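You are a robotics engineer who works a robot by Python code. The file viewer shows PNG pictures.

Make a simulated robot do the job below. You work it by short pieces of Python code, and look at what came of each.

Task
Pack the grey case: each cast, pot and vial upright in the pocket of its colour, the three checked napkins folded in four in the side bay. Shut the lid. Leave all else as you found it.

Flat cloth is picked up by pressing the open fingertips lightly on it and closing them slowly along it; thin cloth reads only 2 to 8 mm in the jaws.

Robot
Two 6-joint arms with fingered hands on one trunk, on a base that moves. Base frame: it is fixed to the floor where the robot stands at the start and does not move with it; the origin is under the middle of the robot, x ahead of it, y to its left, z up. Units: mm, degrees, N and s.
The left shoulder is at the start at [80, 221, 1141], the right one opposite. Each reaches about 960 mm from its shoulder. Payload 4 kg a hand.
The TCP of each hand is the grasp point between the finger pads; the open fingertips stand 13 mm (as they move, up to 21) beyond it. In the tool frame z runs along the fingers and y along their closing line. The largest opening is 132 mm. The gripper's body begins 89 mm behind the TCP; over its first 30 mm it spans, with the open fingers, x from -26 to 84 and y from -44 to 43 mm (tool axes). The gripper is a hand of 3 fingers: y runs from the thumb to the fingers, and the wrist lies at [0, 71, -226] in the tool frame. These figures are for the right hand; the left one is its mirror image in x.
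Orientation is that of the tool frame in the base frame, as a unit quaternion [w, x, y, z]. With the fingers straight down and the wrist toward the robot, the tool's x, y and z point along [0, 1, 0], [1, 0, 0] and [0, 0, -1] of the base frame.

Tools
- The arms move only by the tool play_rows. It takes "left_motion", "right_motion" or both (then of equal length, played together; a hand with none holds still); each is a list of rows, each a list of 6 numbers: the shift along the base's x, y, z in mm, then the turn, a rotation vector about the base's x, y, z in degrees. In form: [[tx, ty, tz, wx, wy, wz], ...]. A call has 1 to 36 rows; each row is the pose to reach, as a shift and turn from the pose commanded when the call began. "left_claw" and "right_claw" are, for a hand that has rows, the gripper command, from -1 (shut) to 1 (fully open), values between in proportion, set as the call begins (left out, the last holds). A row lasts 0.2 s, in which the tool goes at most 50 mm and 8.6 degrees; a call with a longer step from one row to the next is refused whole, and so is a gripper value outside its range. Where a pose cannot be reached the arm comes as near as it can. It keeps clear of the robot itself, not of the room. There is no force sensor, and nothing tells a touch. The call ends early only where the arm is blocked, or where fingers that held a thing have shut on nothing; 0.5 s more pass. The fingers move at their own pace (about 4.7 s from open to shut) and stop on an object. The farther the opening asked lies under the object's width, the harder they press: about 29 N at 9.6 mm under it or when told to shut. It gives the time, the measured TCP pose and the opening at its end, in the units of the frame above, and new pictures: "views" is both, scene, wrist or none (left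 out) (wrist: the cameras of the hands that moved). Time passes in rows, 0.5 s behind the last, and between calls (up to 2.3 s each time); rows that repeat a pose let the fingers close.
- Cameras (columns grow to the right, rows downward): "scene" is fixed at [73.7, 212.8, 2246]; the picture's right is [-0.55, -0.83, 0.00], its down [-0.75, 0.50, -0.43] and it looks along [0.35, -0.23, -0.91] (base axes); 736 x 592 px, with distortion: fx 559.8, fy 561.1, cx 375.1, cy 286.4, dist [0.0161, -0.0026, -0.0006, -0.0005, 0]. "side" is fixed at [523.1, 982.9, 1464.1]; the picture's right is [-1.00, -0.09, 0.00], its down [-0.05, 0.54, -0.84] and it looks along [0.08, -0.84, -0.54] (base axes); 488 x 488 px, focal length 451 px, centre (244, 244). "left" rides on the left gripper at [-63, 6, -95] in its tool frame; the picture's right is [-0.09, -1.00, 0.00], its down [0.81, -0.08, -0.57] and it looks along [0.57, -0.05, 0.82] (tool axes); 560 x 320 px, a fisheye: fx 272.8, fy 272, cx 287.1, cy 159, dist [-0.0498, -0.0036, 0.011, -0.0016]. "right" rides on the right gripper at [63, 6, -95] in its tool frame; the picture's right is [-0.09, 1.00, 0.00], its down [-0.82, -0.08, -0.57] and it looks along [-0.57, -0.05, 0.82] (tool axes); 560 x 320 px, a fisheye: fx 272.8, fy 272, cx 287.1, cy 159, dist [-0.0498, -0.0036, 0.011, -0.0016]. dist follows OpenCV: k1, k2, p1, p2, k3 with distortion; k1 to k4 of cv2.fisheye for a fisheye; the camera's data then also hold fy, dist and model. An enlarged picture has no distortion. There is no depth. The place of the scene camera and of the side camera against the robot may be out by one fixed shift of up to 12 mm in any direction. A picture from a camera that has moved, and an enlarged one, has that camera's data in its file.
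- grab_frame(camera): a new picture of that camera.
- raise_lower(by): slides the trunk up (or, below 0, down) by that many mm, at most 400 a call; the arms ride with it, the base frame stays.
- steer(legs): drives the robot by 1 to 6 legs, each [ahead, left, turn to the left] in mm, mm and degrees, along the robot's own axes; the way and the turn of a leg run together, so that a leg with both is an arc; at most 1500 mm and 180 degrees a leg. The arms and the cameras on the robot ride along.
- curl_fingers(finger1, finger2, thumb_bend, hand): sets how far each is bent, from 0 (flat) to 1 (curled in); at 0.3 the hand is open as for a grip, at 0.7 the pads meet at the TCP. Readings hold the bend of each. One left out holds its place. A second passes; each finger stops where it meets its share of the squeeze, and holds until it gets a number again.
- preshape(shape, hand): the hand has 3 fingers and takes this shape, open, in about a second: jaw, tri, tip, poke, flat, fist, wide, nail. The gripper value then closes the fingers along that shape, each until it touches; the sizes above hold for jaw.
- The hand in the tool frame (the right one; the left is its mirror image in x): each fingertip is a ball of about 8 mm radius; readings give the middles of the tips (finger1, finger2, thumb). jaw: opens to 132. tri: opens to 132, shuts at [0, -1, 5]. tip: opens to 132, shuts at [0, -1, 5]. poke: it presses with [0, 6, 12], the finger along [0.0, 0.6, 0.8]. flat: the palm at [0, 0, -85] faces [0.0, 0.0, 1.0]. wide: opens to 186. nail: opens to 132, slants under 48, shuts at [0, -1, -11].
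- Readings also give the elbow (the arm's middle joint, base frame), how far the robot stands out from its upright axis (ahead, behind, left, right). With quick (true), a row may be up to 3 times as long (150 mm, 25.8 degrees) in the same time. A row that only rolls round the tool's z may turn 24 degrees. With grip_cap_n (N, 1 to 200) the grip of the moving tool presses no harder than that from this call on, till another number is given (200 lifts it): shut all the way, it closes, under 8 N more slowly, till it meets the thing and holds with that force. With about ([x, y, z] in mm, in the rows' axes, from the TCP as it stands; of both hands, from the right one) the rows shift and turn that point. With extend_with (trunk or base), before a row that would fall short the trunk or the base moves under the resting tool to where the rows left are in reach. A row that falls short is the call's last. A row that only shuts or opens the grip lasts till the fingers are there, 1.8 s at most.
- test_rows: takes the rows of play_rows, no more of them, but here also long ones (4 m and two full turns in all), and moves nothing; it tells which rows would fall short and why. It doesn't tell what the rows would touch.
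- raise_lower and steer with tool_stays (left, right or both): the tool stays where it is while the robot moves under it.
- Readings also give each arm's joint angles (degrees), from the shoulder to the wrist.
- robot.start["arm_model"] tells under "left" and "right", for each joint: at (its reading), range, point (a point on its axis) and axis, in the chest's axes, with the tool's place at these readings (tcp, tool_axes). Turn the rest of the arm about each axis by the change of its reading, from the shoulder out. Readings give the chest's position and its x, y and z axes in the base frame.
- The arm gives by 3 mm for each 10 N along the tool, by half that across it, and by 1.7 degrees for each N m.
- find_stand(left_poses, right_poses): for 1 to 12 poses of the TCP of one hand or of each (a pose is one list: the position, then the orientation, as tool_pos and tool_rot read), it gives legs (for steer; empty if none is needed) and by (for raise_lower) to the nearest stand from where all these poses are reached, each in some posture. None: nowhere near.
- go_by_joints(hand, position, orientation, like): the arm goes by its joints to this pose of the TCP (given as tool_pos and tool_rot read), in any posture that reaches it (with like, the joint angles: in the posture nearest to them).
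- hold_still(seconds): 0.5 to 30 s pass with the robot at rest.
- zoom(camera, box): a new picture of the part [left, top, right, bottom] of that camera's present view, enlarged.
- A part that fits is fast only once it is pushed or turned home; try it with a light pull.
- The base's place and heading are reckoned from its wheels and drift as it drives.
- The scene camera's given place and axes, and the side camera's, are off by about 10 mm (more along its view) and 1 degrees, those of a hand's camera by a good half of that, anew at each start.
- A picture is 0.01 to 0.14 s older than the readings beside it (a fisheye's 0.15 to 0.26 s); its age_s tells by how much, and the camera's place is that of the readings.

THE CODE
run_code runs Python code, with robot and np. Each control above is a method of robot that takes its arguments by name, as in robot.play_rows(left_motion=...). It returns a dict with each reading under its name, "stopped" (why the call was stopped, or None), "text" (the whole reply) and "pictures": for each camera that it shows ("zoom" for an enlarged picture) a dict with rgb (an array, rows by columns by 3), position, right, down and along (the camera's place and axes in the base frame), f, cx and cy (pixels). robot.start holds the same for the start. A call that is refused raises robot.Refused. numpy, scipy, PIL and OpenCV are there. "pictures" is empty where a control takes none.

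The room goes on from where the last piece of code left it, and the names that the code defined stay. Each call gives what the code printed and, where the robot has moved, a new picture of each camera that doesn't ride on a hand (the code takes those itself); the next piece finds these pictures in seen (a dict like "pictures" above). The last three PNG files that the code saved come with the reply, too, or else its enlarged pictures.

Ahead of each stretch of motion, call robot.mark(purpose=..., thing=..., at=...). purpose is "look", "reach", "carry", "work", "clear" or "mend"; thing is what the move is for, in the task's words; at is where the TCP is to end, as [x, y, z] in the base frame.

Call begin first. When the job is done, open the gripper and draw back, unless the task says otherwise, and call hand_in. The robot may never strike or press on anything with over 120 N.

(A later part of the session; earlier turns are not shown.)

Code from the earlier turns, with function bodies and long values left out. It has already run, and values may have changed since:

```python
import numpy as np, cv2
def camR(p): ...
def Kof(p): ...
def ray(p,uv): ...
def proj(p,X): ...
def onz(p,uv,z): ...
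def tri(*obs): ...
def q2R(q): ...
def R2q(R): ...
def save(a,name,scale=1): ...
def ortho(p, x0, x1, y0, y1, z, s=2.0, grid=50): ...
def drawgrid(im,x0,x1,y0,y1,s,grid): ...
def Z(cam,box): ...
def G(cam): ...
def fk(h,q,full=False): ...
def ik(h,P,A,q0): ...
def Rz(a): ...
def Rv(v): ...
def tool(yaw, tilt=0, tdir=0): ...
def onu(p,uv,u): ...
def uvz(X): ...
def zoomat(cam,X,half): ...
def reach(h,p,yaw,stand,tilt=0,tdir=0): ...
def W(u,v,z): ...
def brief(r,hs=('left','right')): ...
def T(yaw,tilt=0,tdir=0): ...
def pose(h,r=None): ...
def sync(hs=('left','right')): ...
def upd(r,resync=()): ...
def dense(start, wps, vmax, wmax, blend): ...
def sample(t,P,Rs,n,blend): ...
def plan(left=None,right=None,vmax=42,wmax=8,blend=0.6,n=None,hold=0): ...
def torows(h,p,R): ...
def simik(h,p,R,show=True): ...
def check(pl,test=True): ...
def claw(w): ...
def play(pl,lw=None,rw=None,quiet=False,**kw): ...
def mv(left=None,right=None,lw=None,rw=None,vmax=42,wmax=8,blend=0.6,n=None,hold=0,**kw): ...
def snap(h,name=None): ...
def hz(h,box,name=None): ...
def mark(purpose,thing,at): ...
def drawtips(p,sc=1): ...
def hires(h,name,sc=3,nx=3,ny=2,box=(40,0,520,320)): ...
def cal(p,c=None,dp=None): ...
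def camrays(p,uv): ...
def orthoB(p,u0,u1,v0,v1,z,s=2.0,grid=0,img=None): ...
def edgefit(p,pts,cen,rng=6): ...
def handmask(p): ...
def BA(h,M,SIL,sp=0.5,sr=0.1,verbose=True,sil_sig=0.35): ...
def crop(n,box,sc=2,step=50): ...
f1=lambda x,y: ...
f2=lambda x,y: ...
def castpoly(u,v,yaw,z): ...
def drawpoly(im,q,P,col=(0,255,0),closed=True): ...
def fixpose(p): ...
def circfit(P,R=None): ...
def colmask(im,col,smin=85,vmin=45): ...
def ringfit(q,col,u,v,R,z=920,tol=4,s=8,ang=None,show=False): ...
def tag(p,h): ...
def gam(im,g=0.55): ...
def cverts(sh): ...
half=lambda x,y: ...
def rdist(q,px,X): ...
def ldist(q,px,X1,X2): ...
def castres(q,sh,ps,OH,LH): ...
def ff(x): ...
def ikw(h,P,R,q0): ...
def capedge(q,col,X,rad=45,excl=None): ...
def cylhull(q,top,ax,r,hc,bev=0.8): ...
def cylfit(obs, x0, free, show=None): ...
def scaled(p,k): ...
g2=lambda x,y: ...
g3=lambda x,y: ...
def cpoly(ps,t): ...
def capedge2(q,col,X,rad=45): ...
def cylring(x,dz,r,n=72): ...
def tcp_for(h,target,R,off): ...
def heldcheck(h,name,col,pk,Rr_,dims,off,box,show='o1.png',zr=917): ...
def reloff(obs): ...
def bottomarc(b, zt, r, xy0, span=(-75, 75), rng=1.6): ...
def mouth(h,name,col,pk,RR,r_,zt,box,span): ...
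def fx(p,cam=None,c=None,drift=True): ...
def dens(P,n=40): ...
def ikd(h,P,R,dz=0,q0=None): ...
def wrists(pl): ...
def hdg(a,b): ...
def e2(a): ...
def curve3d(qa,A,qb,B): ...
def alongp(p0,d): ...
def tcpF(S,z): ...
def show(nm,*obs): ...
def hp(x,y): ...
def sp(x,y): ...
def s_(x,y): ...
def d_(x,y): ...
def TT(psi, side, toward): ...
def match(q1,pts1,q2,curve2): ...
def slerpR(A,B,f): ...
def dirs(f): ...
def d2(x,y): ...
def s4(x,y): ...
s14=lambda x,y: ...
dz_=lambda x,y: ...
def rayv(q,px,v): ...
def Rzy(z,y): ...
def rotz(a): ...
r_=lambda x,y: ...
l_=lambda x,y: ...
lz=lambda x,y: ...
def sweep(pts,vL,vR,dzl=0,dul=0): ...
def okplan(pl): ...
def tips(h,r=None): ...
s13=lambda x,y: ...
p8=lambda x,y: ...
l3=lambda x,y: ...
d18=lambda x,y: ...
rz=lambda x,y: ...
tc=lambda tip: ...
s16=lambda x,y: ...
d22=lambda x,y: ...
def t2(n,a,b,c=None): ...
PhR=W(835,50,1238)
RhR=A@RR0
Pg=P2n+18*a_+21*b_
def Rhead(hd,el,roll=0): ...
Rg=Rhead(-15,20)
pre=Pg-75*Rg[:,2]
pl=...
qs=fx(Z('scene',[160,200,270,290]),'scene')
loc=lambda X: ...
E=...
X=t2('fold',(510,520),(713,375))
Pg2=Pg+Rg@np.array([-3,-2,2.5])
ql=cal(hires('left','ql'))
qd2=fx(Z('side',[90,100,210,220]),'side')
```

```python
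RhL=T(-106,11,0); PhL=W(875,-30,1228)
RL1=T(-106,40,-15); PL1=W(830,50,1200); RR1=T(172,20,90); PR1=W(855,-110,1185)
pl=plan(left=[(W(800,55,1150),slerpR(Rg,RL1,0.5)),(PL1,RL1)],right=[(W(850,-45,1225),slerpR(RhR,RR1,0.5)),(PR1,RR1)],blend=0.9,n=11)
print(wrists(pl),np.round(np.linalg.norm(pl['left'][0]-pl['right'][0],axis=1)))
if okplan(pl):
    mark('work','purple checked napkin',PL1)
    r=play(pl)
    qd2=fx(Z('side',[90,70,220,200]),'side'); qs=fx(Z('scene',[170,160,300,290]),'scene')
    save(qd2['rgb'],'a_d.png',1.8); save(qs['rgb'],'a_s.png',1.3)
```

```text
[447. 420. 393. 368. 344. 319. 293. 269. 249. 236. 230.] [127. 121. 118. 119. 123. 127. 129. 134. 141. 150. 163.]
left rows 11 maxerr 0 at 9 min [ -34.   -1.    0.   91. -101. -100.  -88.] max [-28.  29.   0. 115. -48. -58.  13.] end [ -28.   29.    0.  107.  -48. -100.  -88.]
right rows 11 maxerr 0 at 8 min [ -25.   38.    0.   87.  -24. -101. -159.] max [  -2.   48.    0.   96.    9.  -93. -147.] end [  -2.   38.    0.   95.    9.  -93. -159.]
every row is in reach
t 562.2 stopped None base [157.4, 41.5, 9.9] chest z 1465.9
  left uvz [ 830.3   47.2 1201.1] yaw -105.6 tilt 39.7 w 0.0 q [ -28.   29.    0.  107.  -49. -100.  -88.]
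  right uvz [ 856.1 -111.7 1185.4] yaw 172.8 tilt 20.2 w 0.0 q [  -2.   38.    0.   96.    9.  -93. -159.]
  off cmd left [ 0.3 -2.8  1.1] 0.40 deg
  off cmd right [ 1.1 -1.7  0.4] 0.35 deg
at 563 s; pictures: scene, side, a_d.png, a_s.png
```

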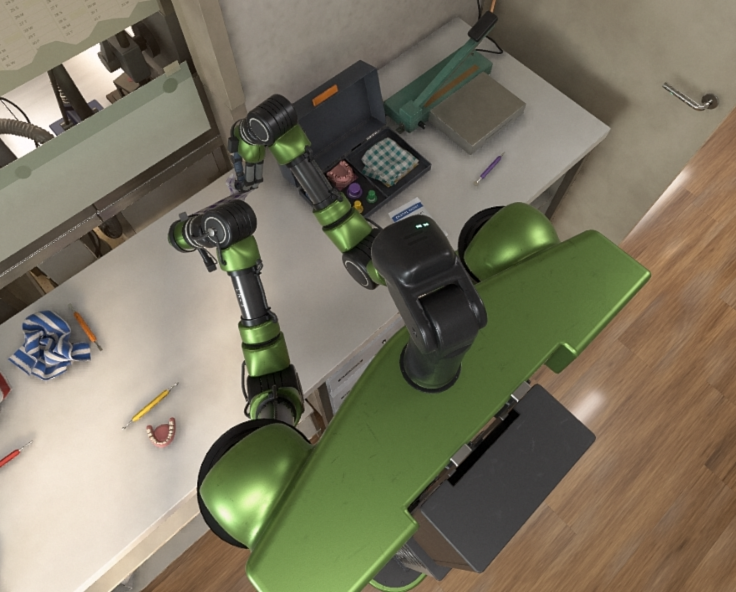

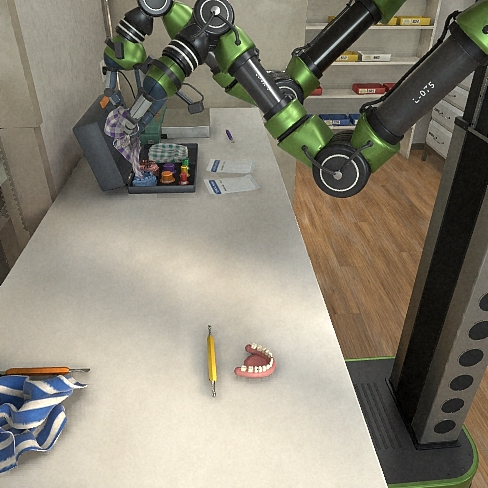

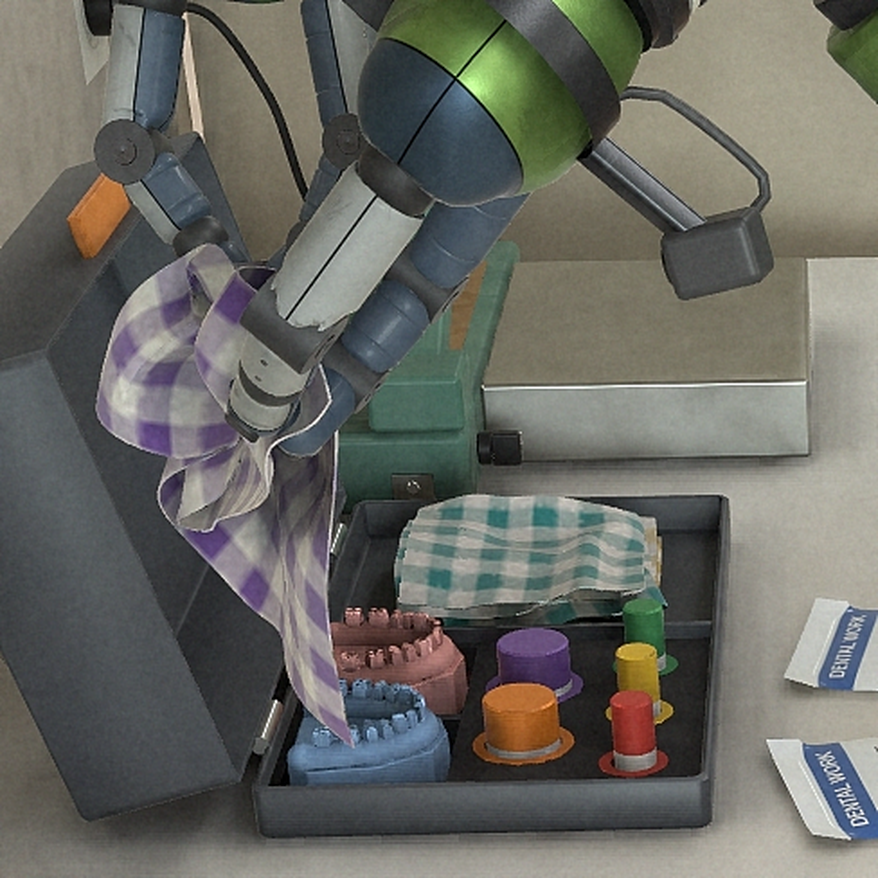

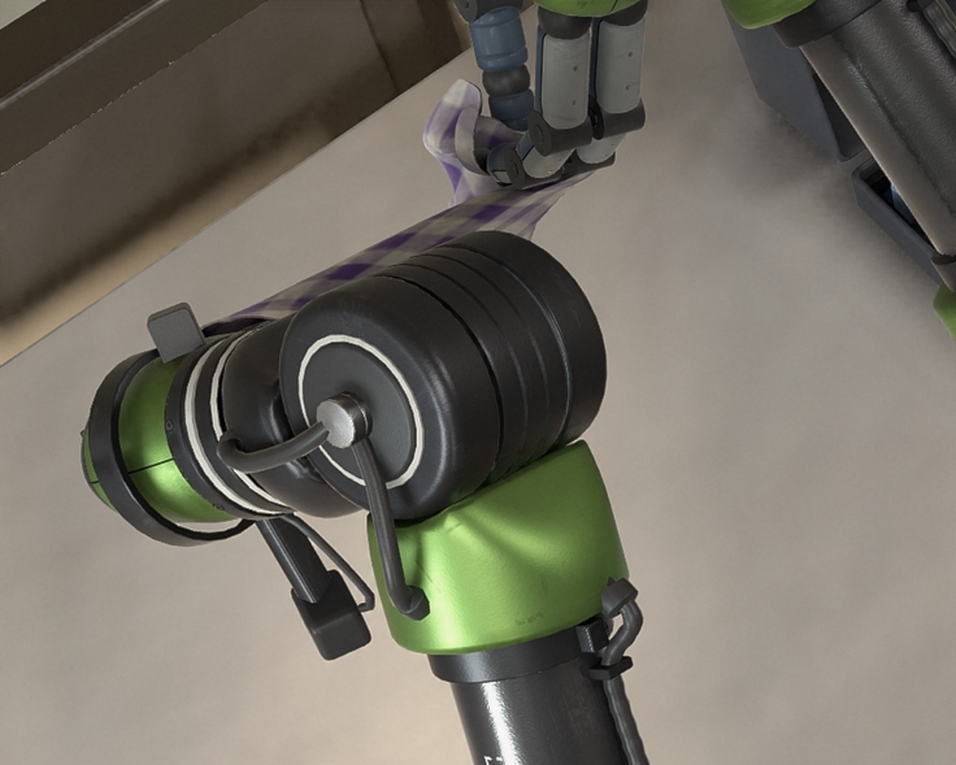

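```python
def RheadR(hd,el,roll=0):
    z=(np.cos(np.radians(hd))*np.cos(np.radians(el)),np.sin(np.radians(hd))*np.cos(np.radians(el)),np.sin(np.radians(el)))
    return Rzy(z,(-np.sin(np.radians(hd)),np.cos(np.radians(hd)),np.tan(np.radians(roll))))
RlookR=RheadR(45,-22); PlookR=W(765,-140,1095)
Lw=[(W(835,50,1215),slerpR(RL1,RhL,0.3)),(W(855,20,1228),slerpR(RL1,RhL,0.7)),(W(872,-15,1228),RhL)]
Rw=[(W(845,-170,1215),T(165,30,80)),(W(790,-190,1160),slerpR(T(165,30,80),RlookR,0.6)),(PlookR,RlookR)]
pl=plan(left=Lw,right=Rw,blend=0.8,n=13,hold=4); print(wrists(pl))
if okplan(pl):
    mark('reach','purple checked napkin',W(860,-70,1070))
    r=mv(right=[(PR1,RR1)],n=1,hold=2,rw=34)
    pl=plan(left=Lw,right=Rw,blend=0.8,n=13,hold=4)
    r=play(pl)
    qr=cal(hires('right','qr')); ql=cal(hires('left','ql')); qd2=fx(Z('side',[60,80,210,230]),'side'); qs=fx(Z('scene',[170,160,300,290]),'scene')
    save(gam(qr['rgb'][0:960,300:1380]),'a_r.png',1.0); save(qd2['rgb'],'a_d.png',2); save(ql['rgb'][0:800,300:1380],'a_l.png',1.0)
```

```text
[248. 266. 279. 283. 285. 290. 300. 313. 325. 337. 351. 369. 392. 392. 392. 392. 392.]
left rows 17 maxerr 0 at 9 min [ -30.   30.    0.   64.  -50. -114.  -99.] max [ -27.   58.    0.  106.  -48. -102.  -90.] end [ -30.   58.    0.   64.  -49. -114.  -97.]
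right rows 17 maxerr 0 at 12 min [   1.   -8.    0.   98.   12.  -94. -156.] max [  14.   37.    0.  121.   23.  -39. -118.] end [   7.   -8.    0.  119.   14.  -39. -118.]
every row is in reach
t 568.1 stopped None base [157.4, 41.5, 9.9] chest z 1465.9
  right uvz [ 855.9 -111.6 1185.2] yaw 172.8 tilt 20.0 w 35.0 q [  -2.   38.    0.   96.    9.  -93. -159.]
  off cmd right [ 0.9 -1.6  0.2] 0.29 deg
t 572.7 stopped None base [157.4, 41.5, 9.9] chest z 1465.9
  left uvz [ 872.3  -15.5 1229.1] yaw -105.8 tilt 10.9 w 0.0 q [ -30.   58.    0.   64.  -50. -114.  -97.]
  right uvz [ 765.9 -140.6 1095.8] yaw 135.2 tilt 68.0 w 35.0 q [   7.   -8.    0.  120.   14.  -40. -118.]
  off cmd left [ 0.3 -0.5  1.1] 0.41 deg
  off cmd right [ 0.9 -0.6  0.8] 0.25 deg
at 575 s; pictures: scene, side, a_r.png, a_d.png, a_l.png
```

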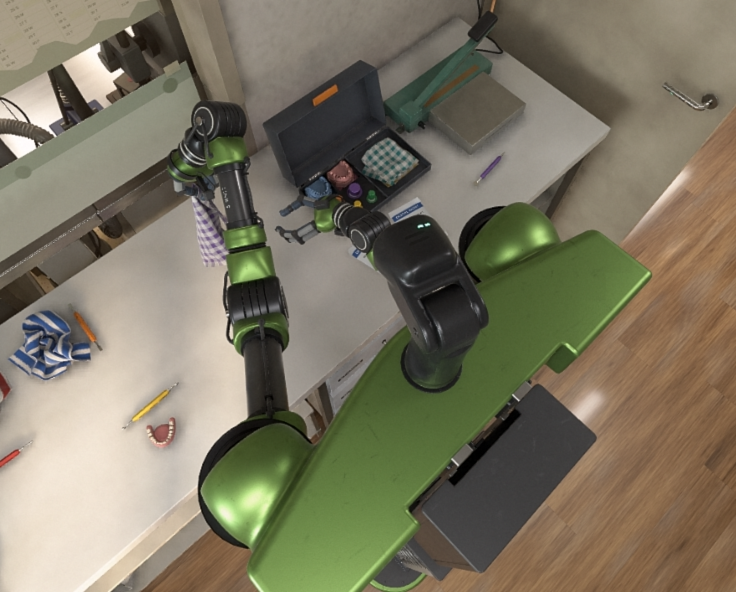

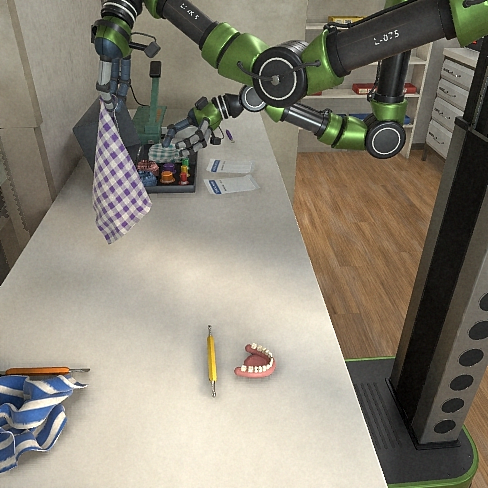

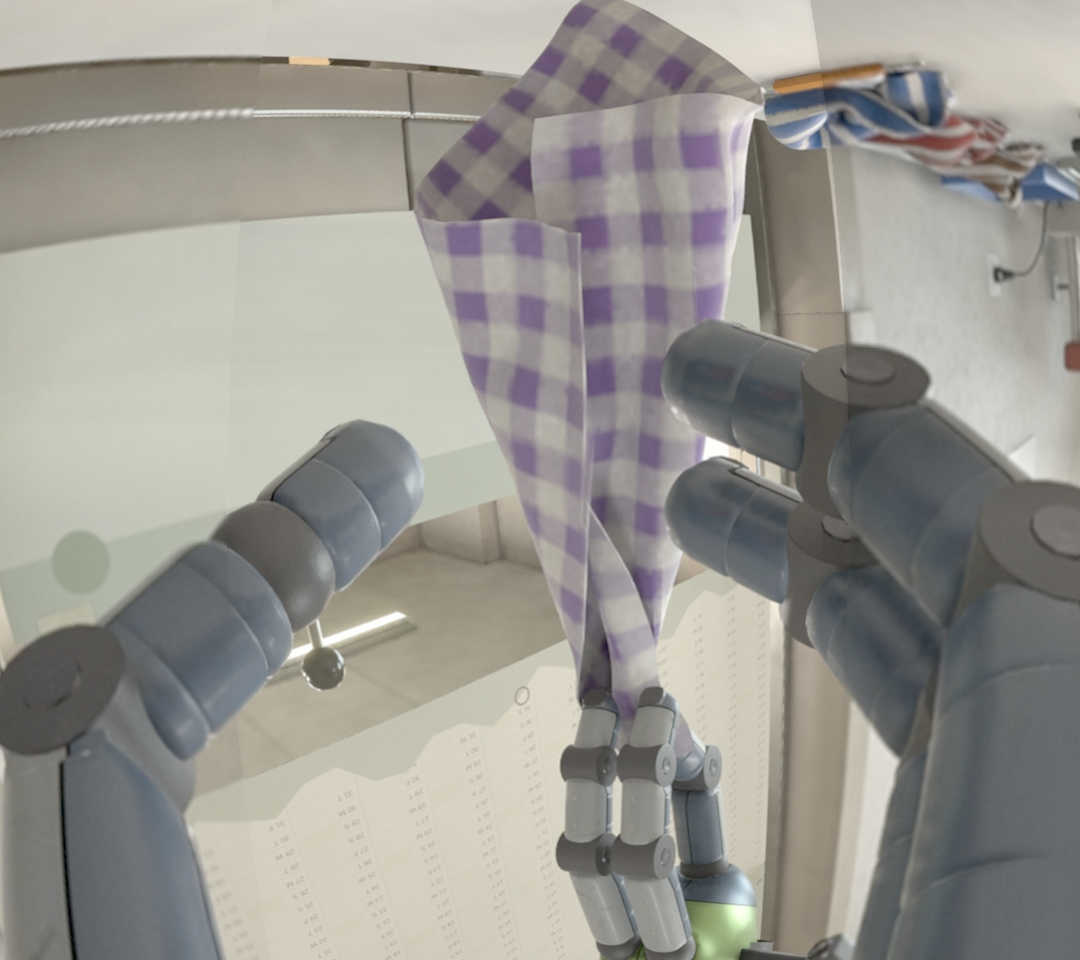

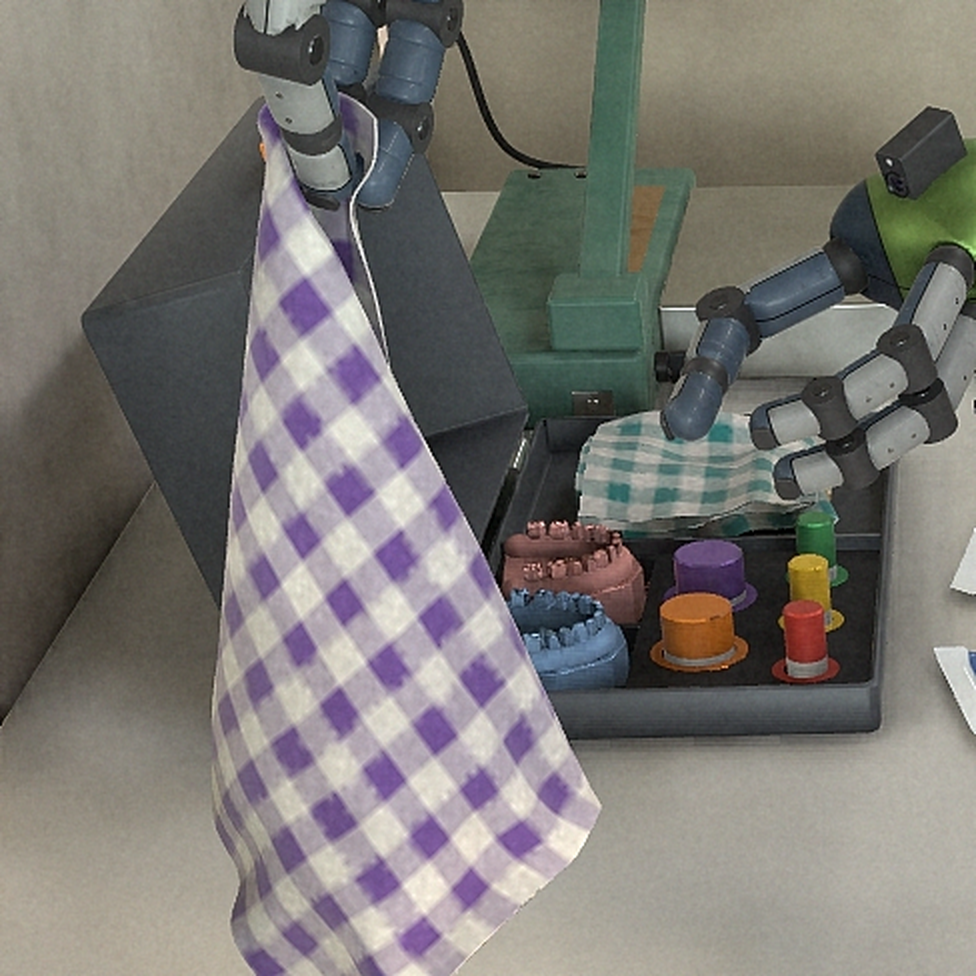

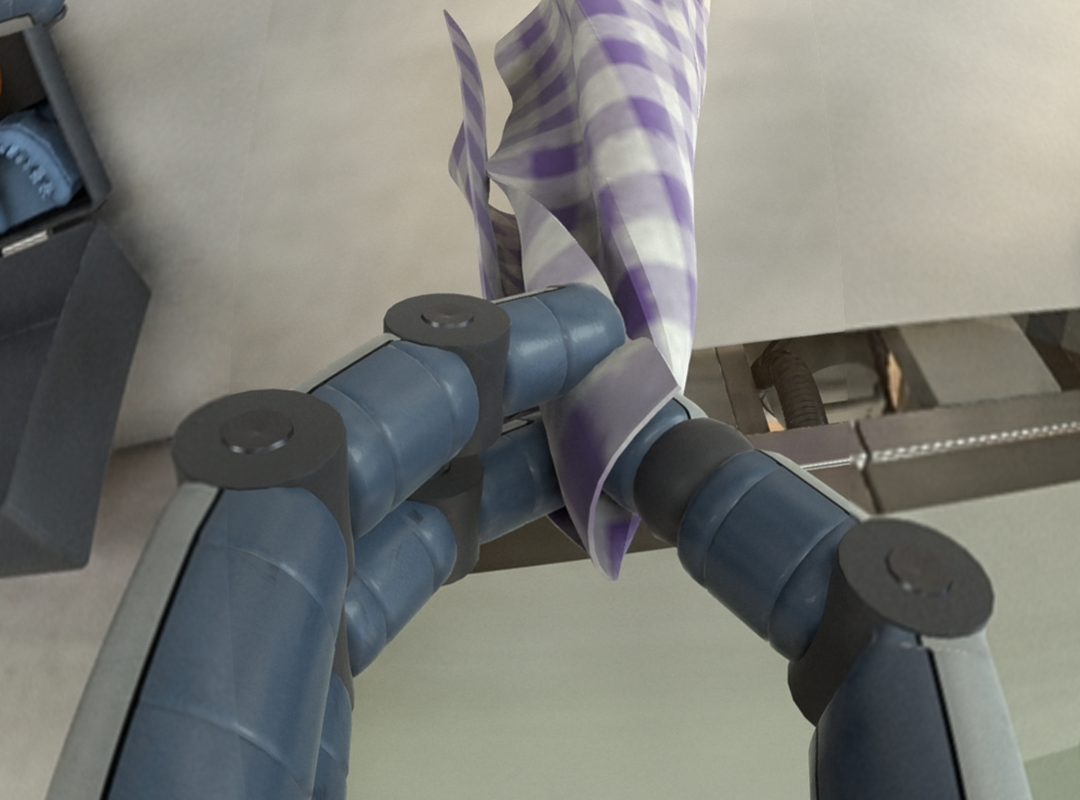

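```python
def t3(n,a,b):
    X,res=tri((qr,l_(*a)),(ql,l_(*b))); print(n,np.round(uvz(X),1),np.round(res,1)); return uvz(X)
D=t3('D',(582,233),(445,10)); Wp=t3('W',(533,118),(497,42))
print('b edge'); Eb=match(qr,[l_(*p) for p in [(582,270),(582,310),(583,360),(586,420),(590,500)]],ql,[l_(*p) for p in [(445,10),(452,45),(462,85),(464,120),(452,150),(449,172),(465,195),(478,240),(482,295)]])
print('a edge'); Ea=match(qr,[l_(*p) for p in [(560,227),(535,220),(490,220),(450,222),(420,215)]],ql,[l_(*p) for p in [(445,10),(468,45),(480,90),(486,140),(489,180),(495,250),(497,295)]])
print('inner edge'); Ei=match(qr,[l_(*p) for p in [(533,160),(535,210)]],ql,[l_(*p) for p in [(497,42),(497,62),(512,100),(500,135),(487,162)]])
save(ql['rgb'][0:330,700:1030],'a_l.png',3); save(gam(qr['rgb'][60:460,680:1080]),'a_r.png',2.5); save(qs['rgb'],'a_s.png',1.4)
```

```text
D [ 845.6  -45.3 1052.6] [2. 2.]
W [ 871.6  -35.  1011. ] [2.5 2.5]
b edge
[ 852.3  -42.8 1063.5] [0. 0.]
[ 855.7  -41.3 1075.4] [0. 0.]
[ 859.8  -39.1 1090.7] [0.1 0.1]
[ 862.3  -37.8 1109.6] [0.1 0.1]
[ 862.8  -38.9 1135. ] [0. 0.]
a edge
[ 863.4  -39.5 1049.3] [0.1 0.1]
[ 873.8  -39.8 1045.6] [0.1 0.1]
[ 893.9  -41.6 1042.6] [0. 0.]
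[ 912.8  -44.2 1040.3] [0. 0.]
[ 927.2  -46.6 1035.2] [0. 0.]
inner edge
[ 879.4  -33.  1024.5] [0. 0.]
[ 884.2  -30.2 1040.8] [0.1 0.1]
at 575 s; pictures: a_l.png, a_r.png, a_s.png
```

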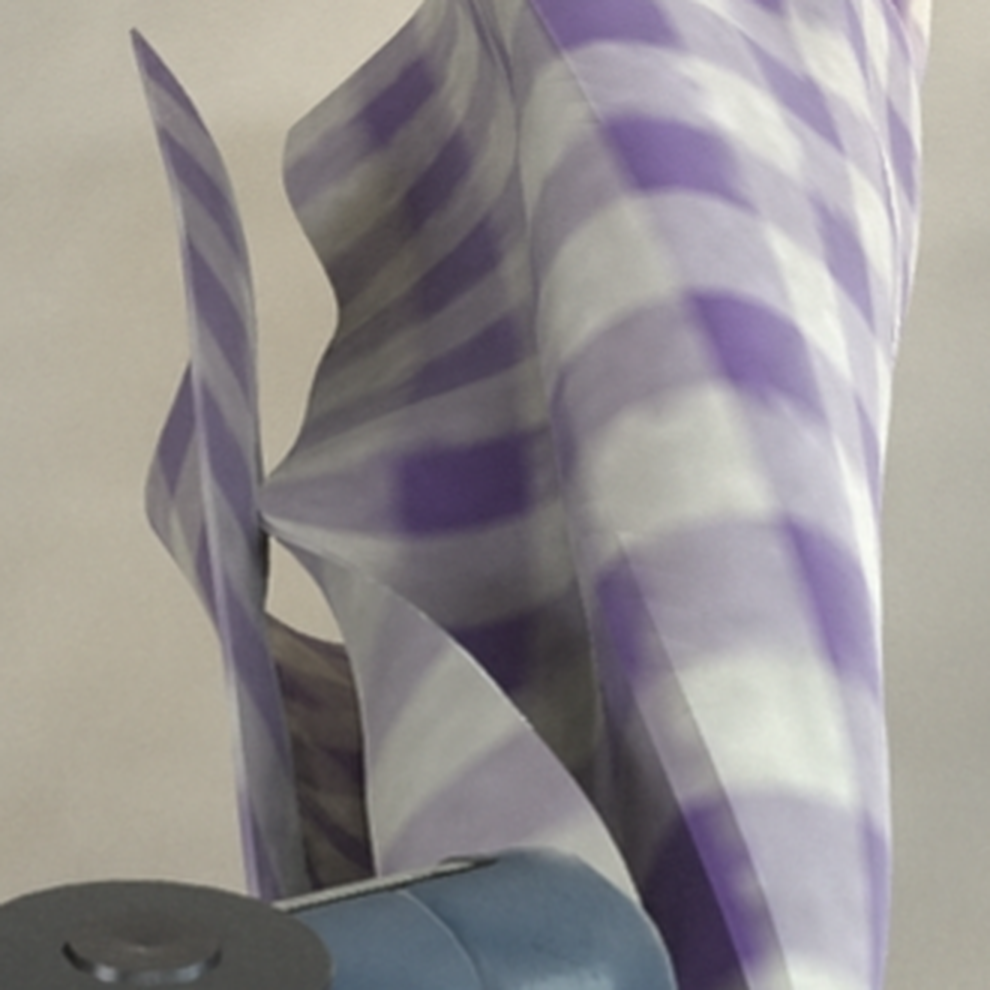

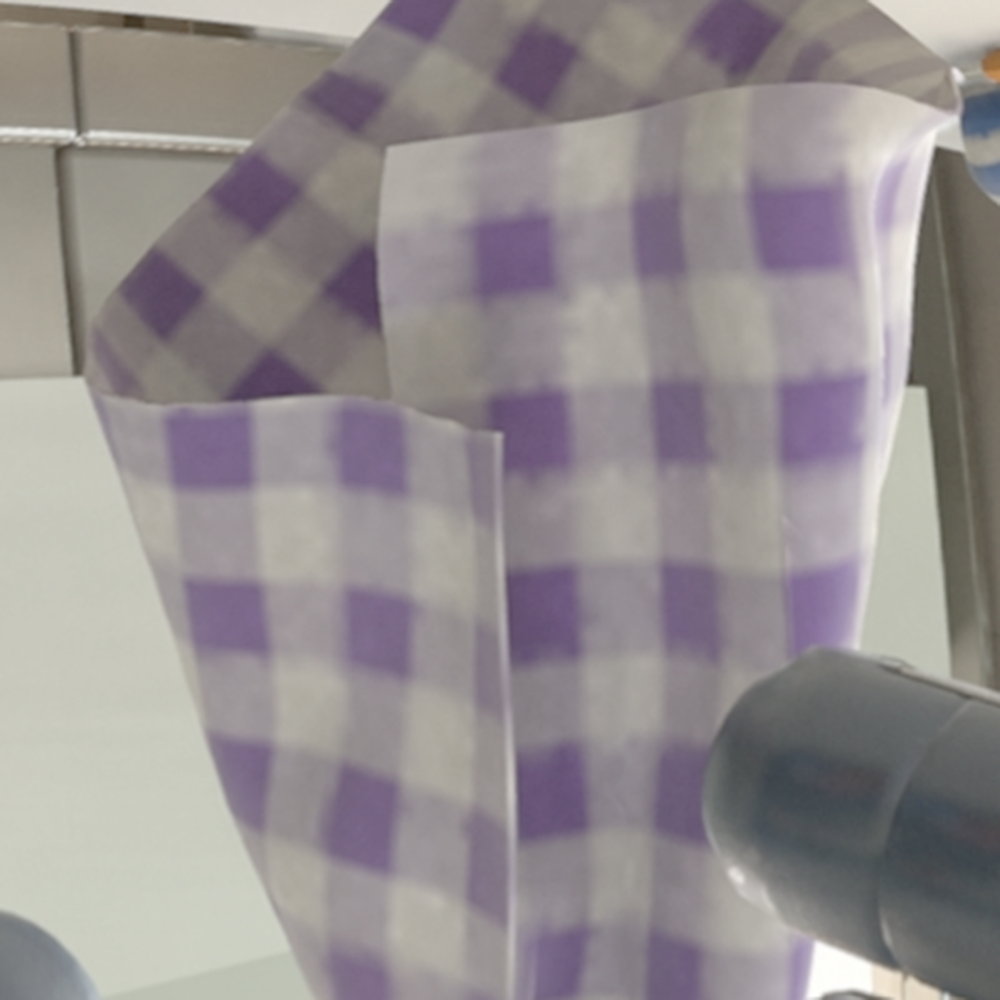

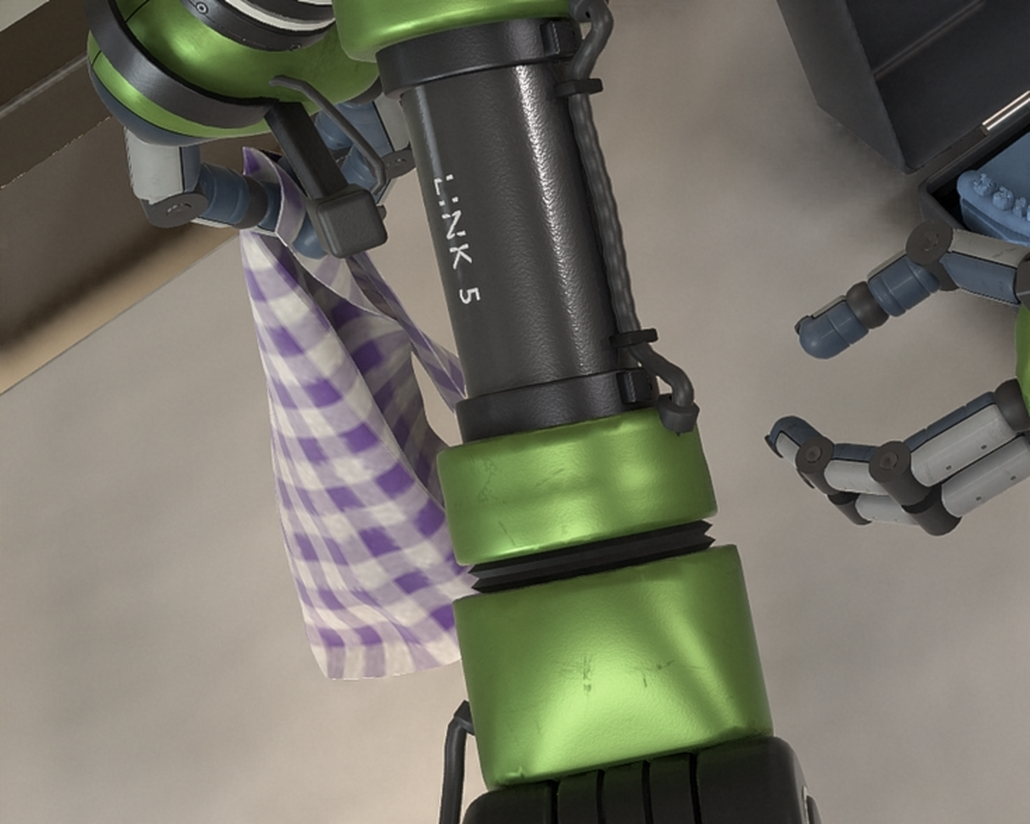

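```python
RgR=RheadR(2,-14,-7); PgR=W(867,-48,1069)
pl=plan(right=[(W(780,-80,1090),slerpR(RlookR,RgR,0.7)),(PgR-62*RgR[:,2],RgR),(PgR,RgR,16)],hold=1,blend=0.4)
if okplan(pl):
    mark('reach','purple checked napkin',PgR)
    r=play(pl,rw=24)
    ql=cal(hires('left','ql')); qr=cal(hires('right','qr'))
    save(gam(qr['rgb'][0:860,300:1380]),'a_r.png',1.0); save(ql['rgb'][0:500,450:1050],'a_l.png',1.8)
```

```text
right rows 11 maxerr 0 at 5 min [-32. -10.   0.  87. -80. -72. -96.] max [ -1.  11.   0. 120.  -9. -36. -26.] end [-28.  11.   0.  87. -80. -68. -26.]
every row is in reach
t 577.5 stopped None base [157.4, 41.5, 9.9] chest z 1465.9
  right uvz [ 867.8  -48.  1069.2] yaw 93.8 tilt 75.8 w 22.9 q [-28.  10.   0.  88. -80. -68. -26.]
  off cmd right [ 0.8 -0.   0.2] 0.26 deg
at 579 s; pictures: scene, side, a_r.png, a_l.png
```

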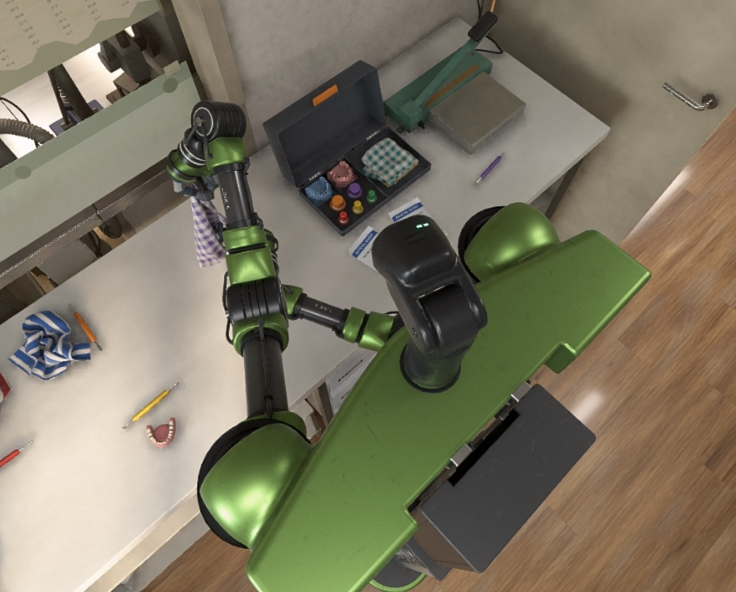

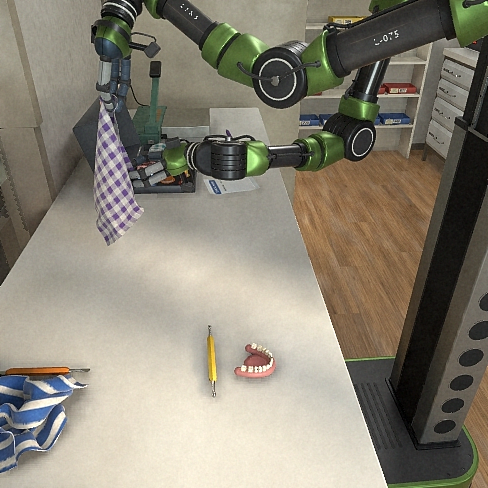

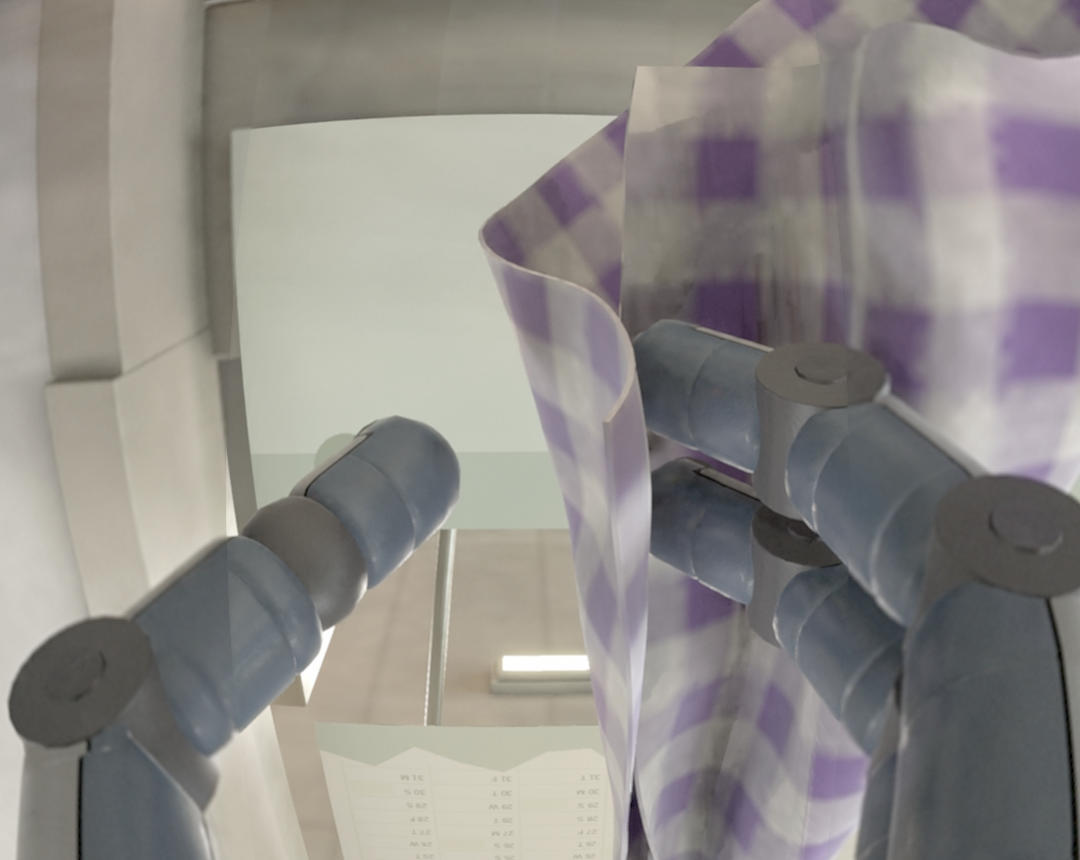

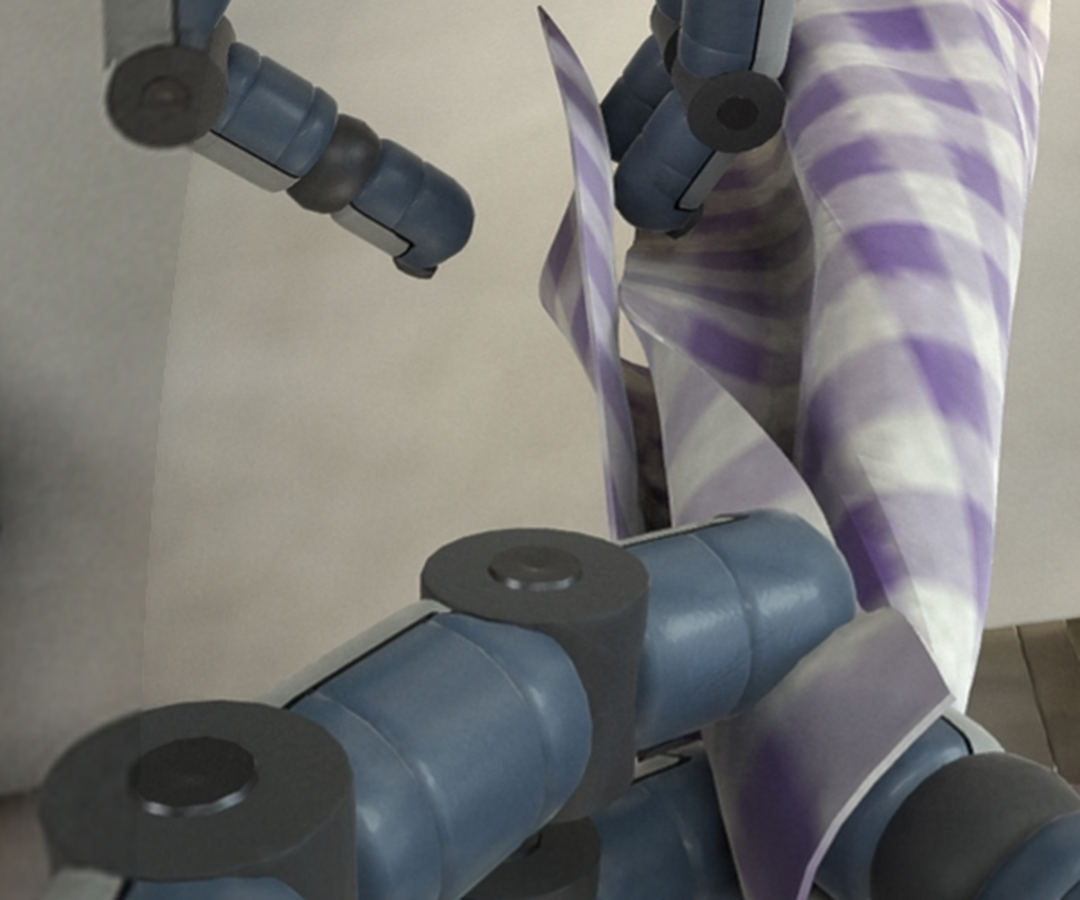

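```python
r=mv(right=[(PgR,RgR)],n=1,hold=5,rw=0,grip_cap_n=15)
ql=cal(hires('left','ql')); qr=cal(hires('right','qr'))
save(gam(qr['rgb'][0:860,300:1380]),'a_r.png',1.0); save(ql['rgb'][0:500,450:1050],'a_l.png',1.8)
Lw=[(W(867,20,1213),T(-128,9,-10)),(W(857,52,1190),T(-155,5,-40)),(W(850,82,1170),T(-176,0,90))]
Rw=[(W(856,-80,1097),T(115,55,25)),(W(848,-100,1135),T(150,28,60)),(W(850,-100,1168),T(176,3,90))]
pl=plan(left=Lw,right=Rw,n=20,hold=3,blend=0.8)
ok=okplan(pl); print(wrists(pl)); print(np.round(np.linalg.norm(pl['left'][0]-pl['right'][0],axis=1)))
```

```text
t 581.0 stopped None base [157.4, 41.5, 9.9] chest z 1465.9
  right uvz [ 867.5  -48.2 1069.6] yaw 93.8 tilt 75.8 w 0.0 q [-28.  10.   0.  88. -80. -68. -26.]
  off cmd right [ 0.5 -0.2  0.6] 0.26 deg
left rows 23 maxerr 0 at 18 min [ -30.   40.    0.   66.  -49. -112. -164.] max [ -17.   57.    0.   90.  -13.  -92. -100.] end [ -17.   40.    0.   90.  -13.  -92. -164.]
right rows 23 maxerr 0 at 19 min [ -26.    8.    0.   93.  -73.  -93. -167.] max [ -5.  38.   0. 109.  -5. -61. -35.] end [ -10.   38.    0.   94.   -7.  -93. -167.]
every row is in reach
[355. 328. 303. 280. 260. 245. 233. 223. 216. 211. 208. 206. 206. 205. 201. 197. 194. 190. 187. 184. 184. 184. 184.]
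[158. 155. 152. 151. 151. 152. 151. 151. 151. 152. 154. 156. 159. 161. 163. 166. 169. 173. 177. 182. 182. 182. 182.]
at 582 s; pictures: scene, side, a_r.png, a_l.png
```

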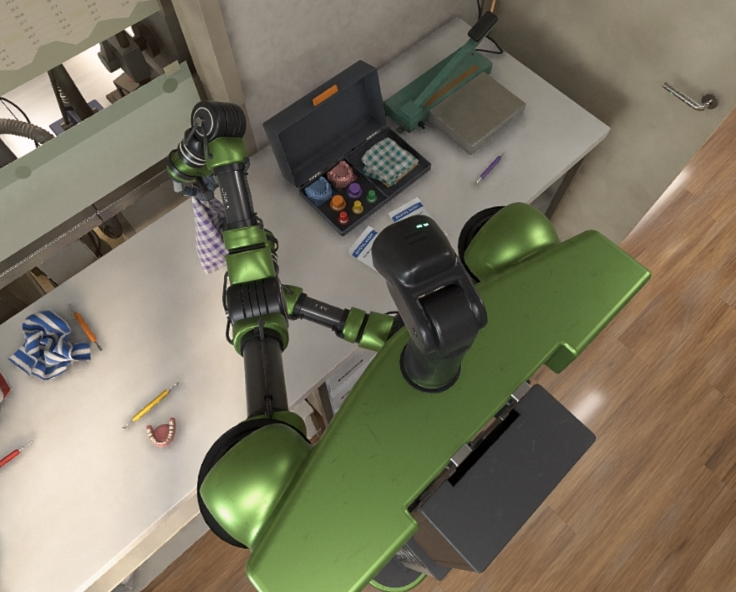

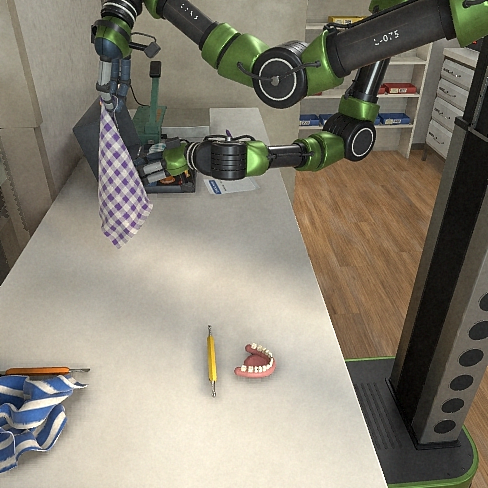

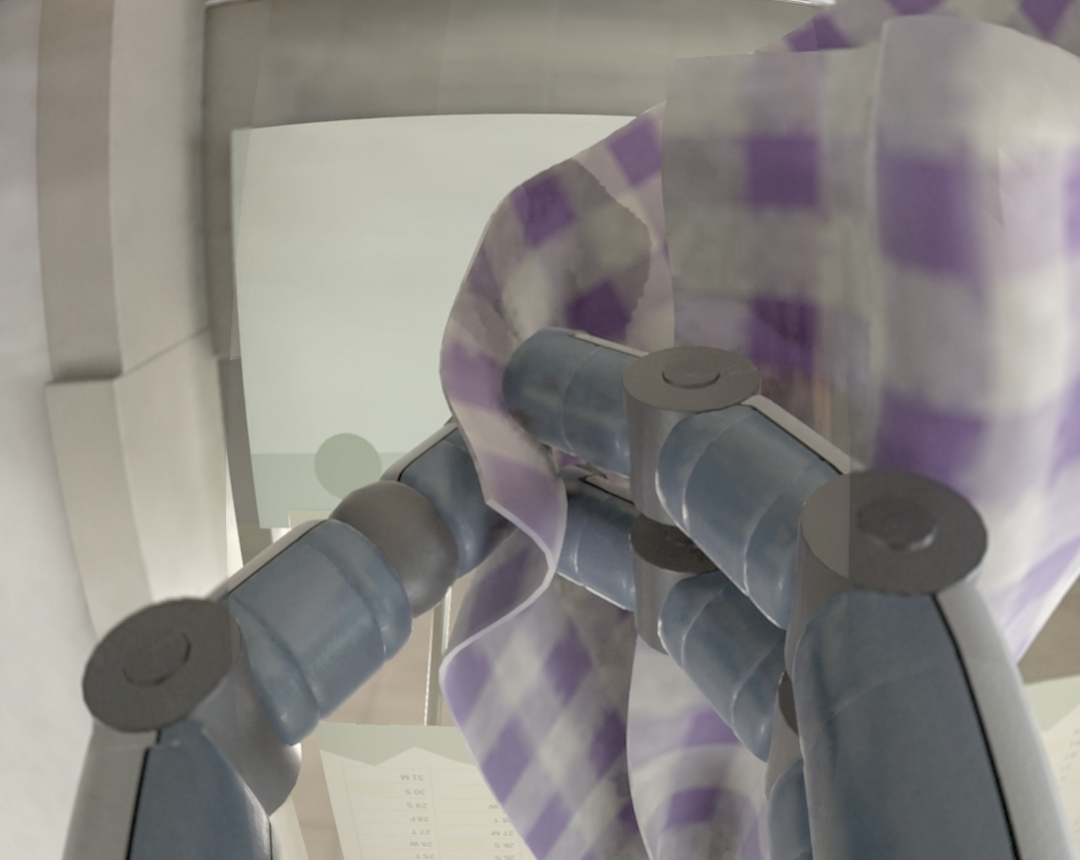

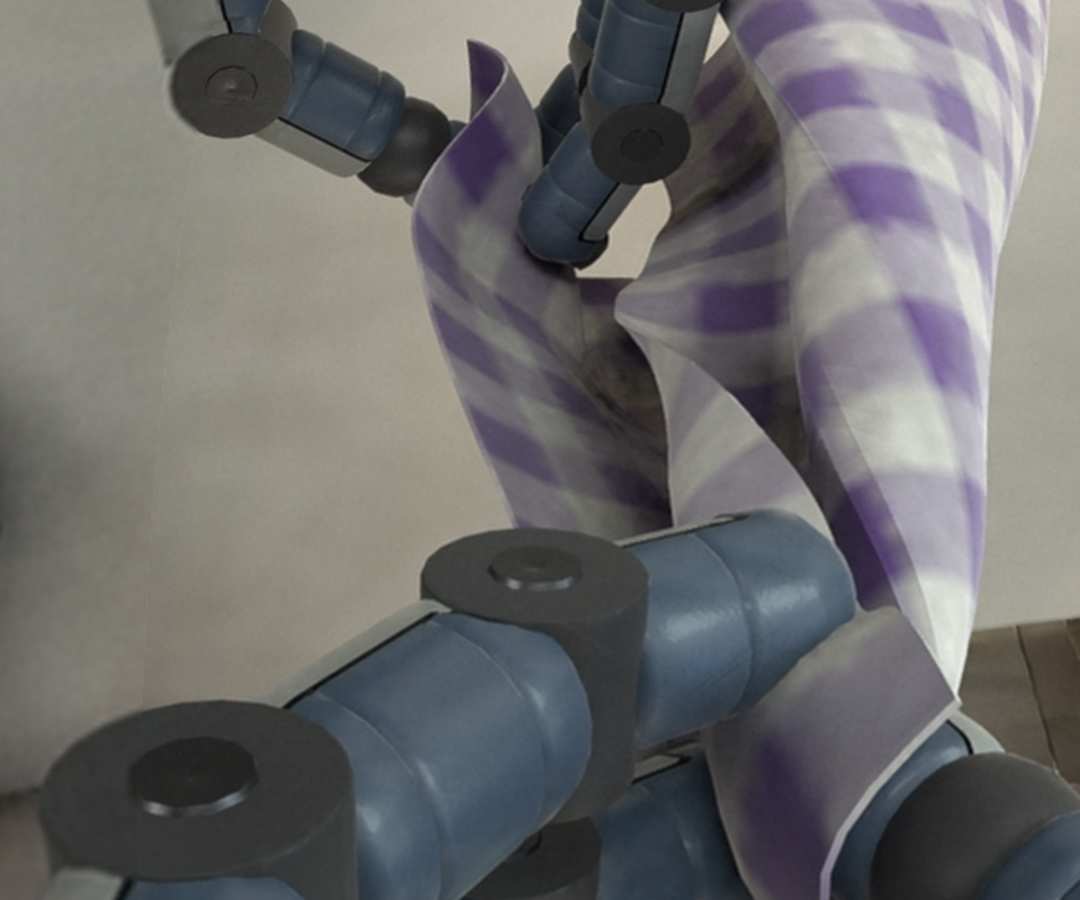

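```python
mark('work','purple checked napkin',W(850,-100,1168))
r=play(pl)
ql=cal(hires('left','ql')); qr=cal(hires('right','qr')); qd2=fx(Z('side',[60,110,220,270]),'side'); qs=fx(Z('scene',[160,180,300,320]),'scene')
save(qs['rgb'],'a_s.png',1.4); save(qd2['rgb'],'a_d.png',2); save(np.hstack([ql['rgb'][0:860,540:1240],qr['rgb'][0:860,440:1140]]),'a_l.png',1.0)
```

```text
t 587.2 stopped None base [157.4, 41.5, 9.9] chest z 1465.9
  left uvz [ 849.8   82.2 1171.1] yaw -176.1 tilt 0.5 w 0.0 q [ -18.   40.    0.   91.  -14.  -92. -164.]
  right uvz [ 850.7  -99.9 1168.3] yaw 176.0 tilt 3.2 w 0.0 q [ -10.   38.    0.   95.   -7.  -93. -167.]
  off cmd left [-0.2  0.2  1.1] 0.49 deg
  off cmd right [0.7 0.1 0.3] 0.32 deg
at 587 s; pictures: scene, side, a_s.png, a_d.png, a_l.png
```

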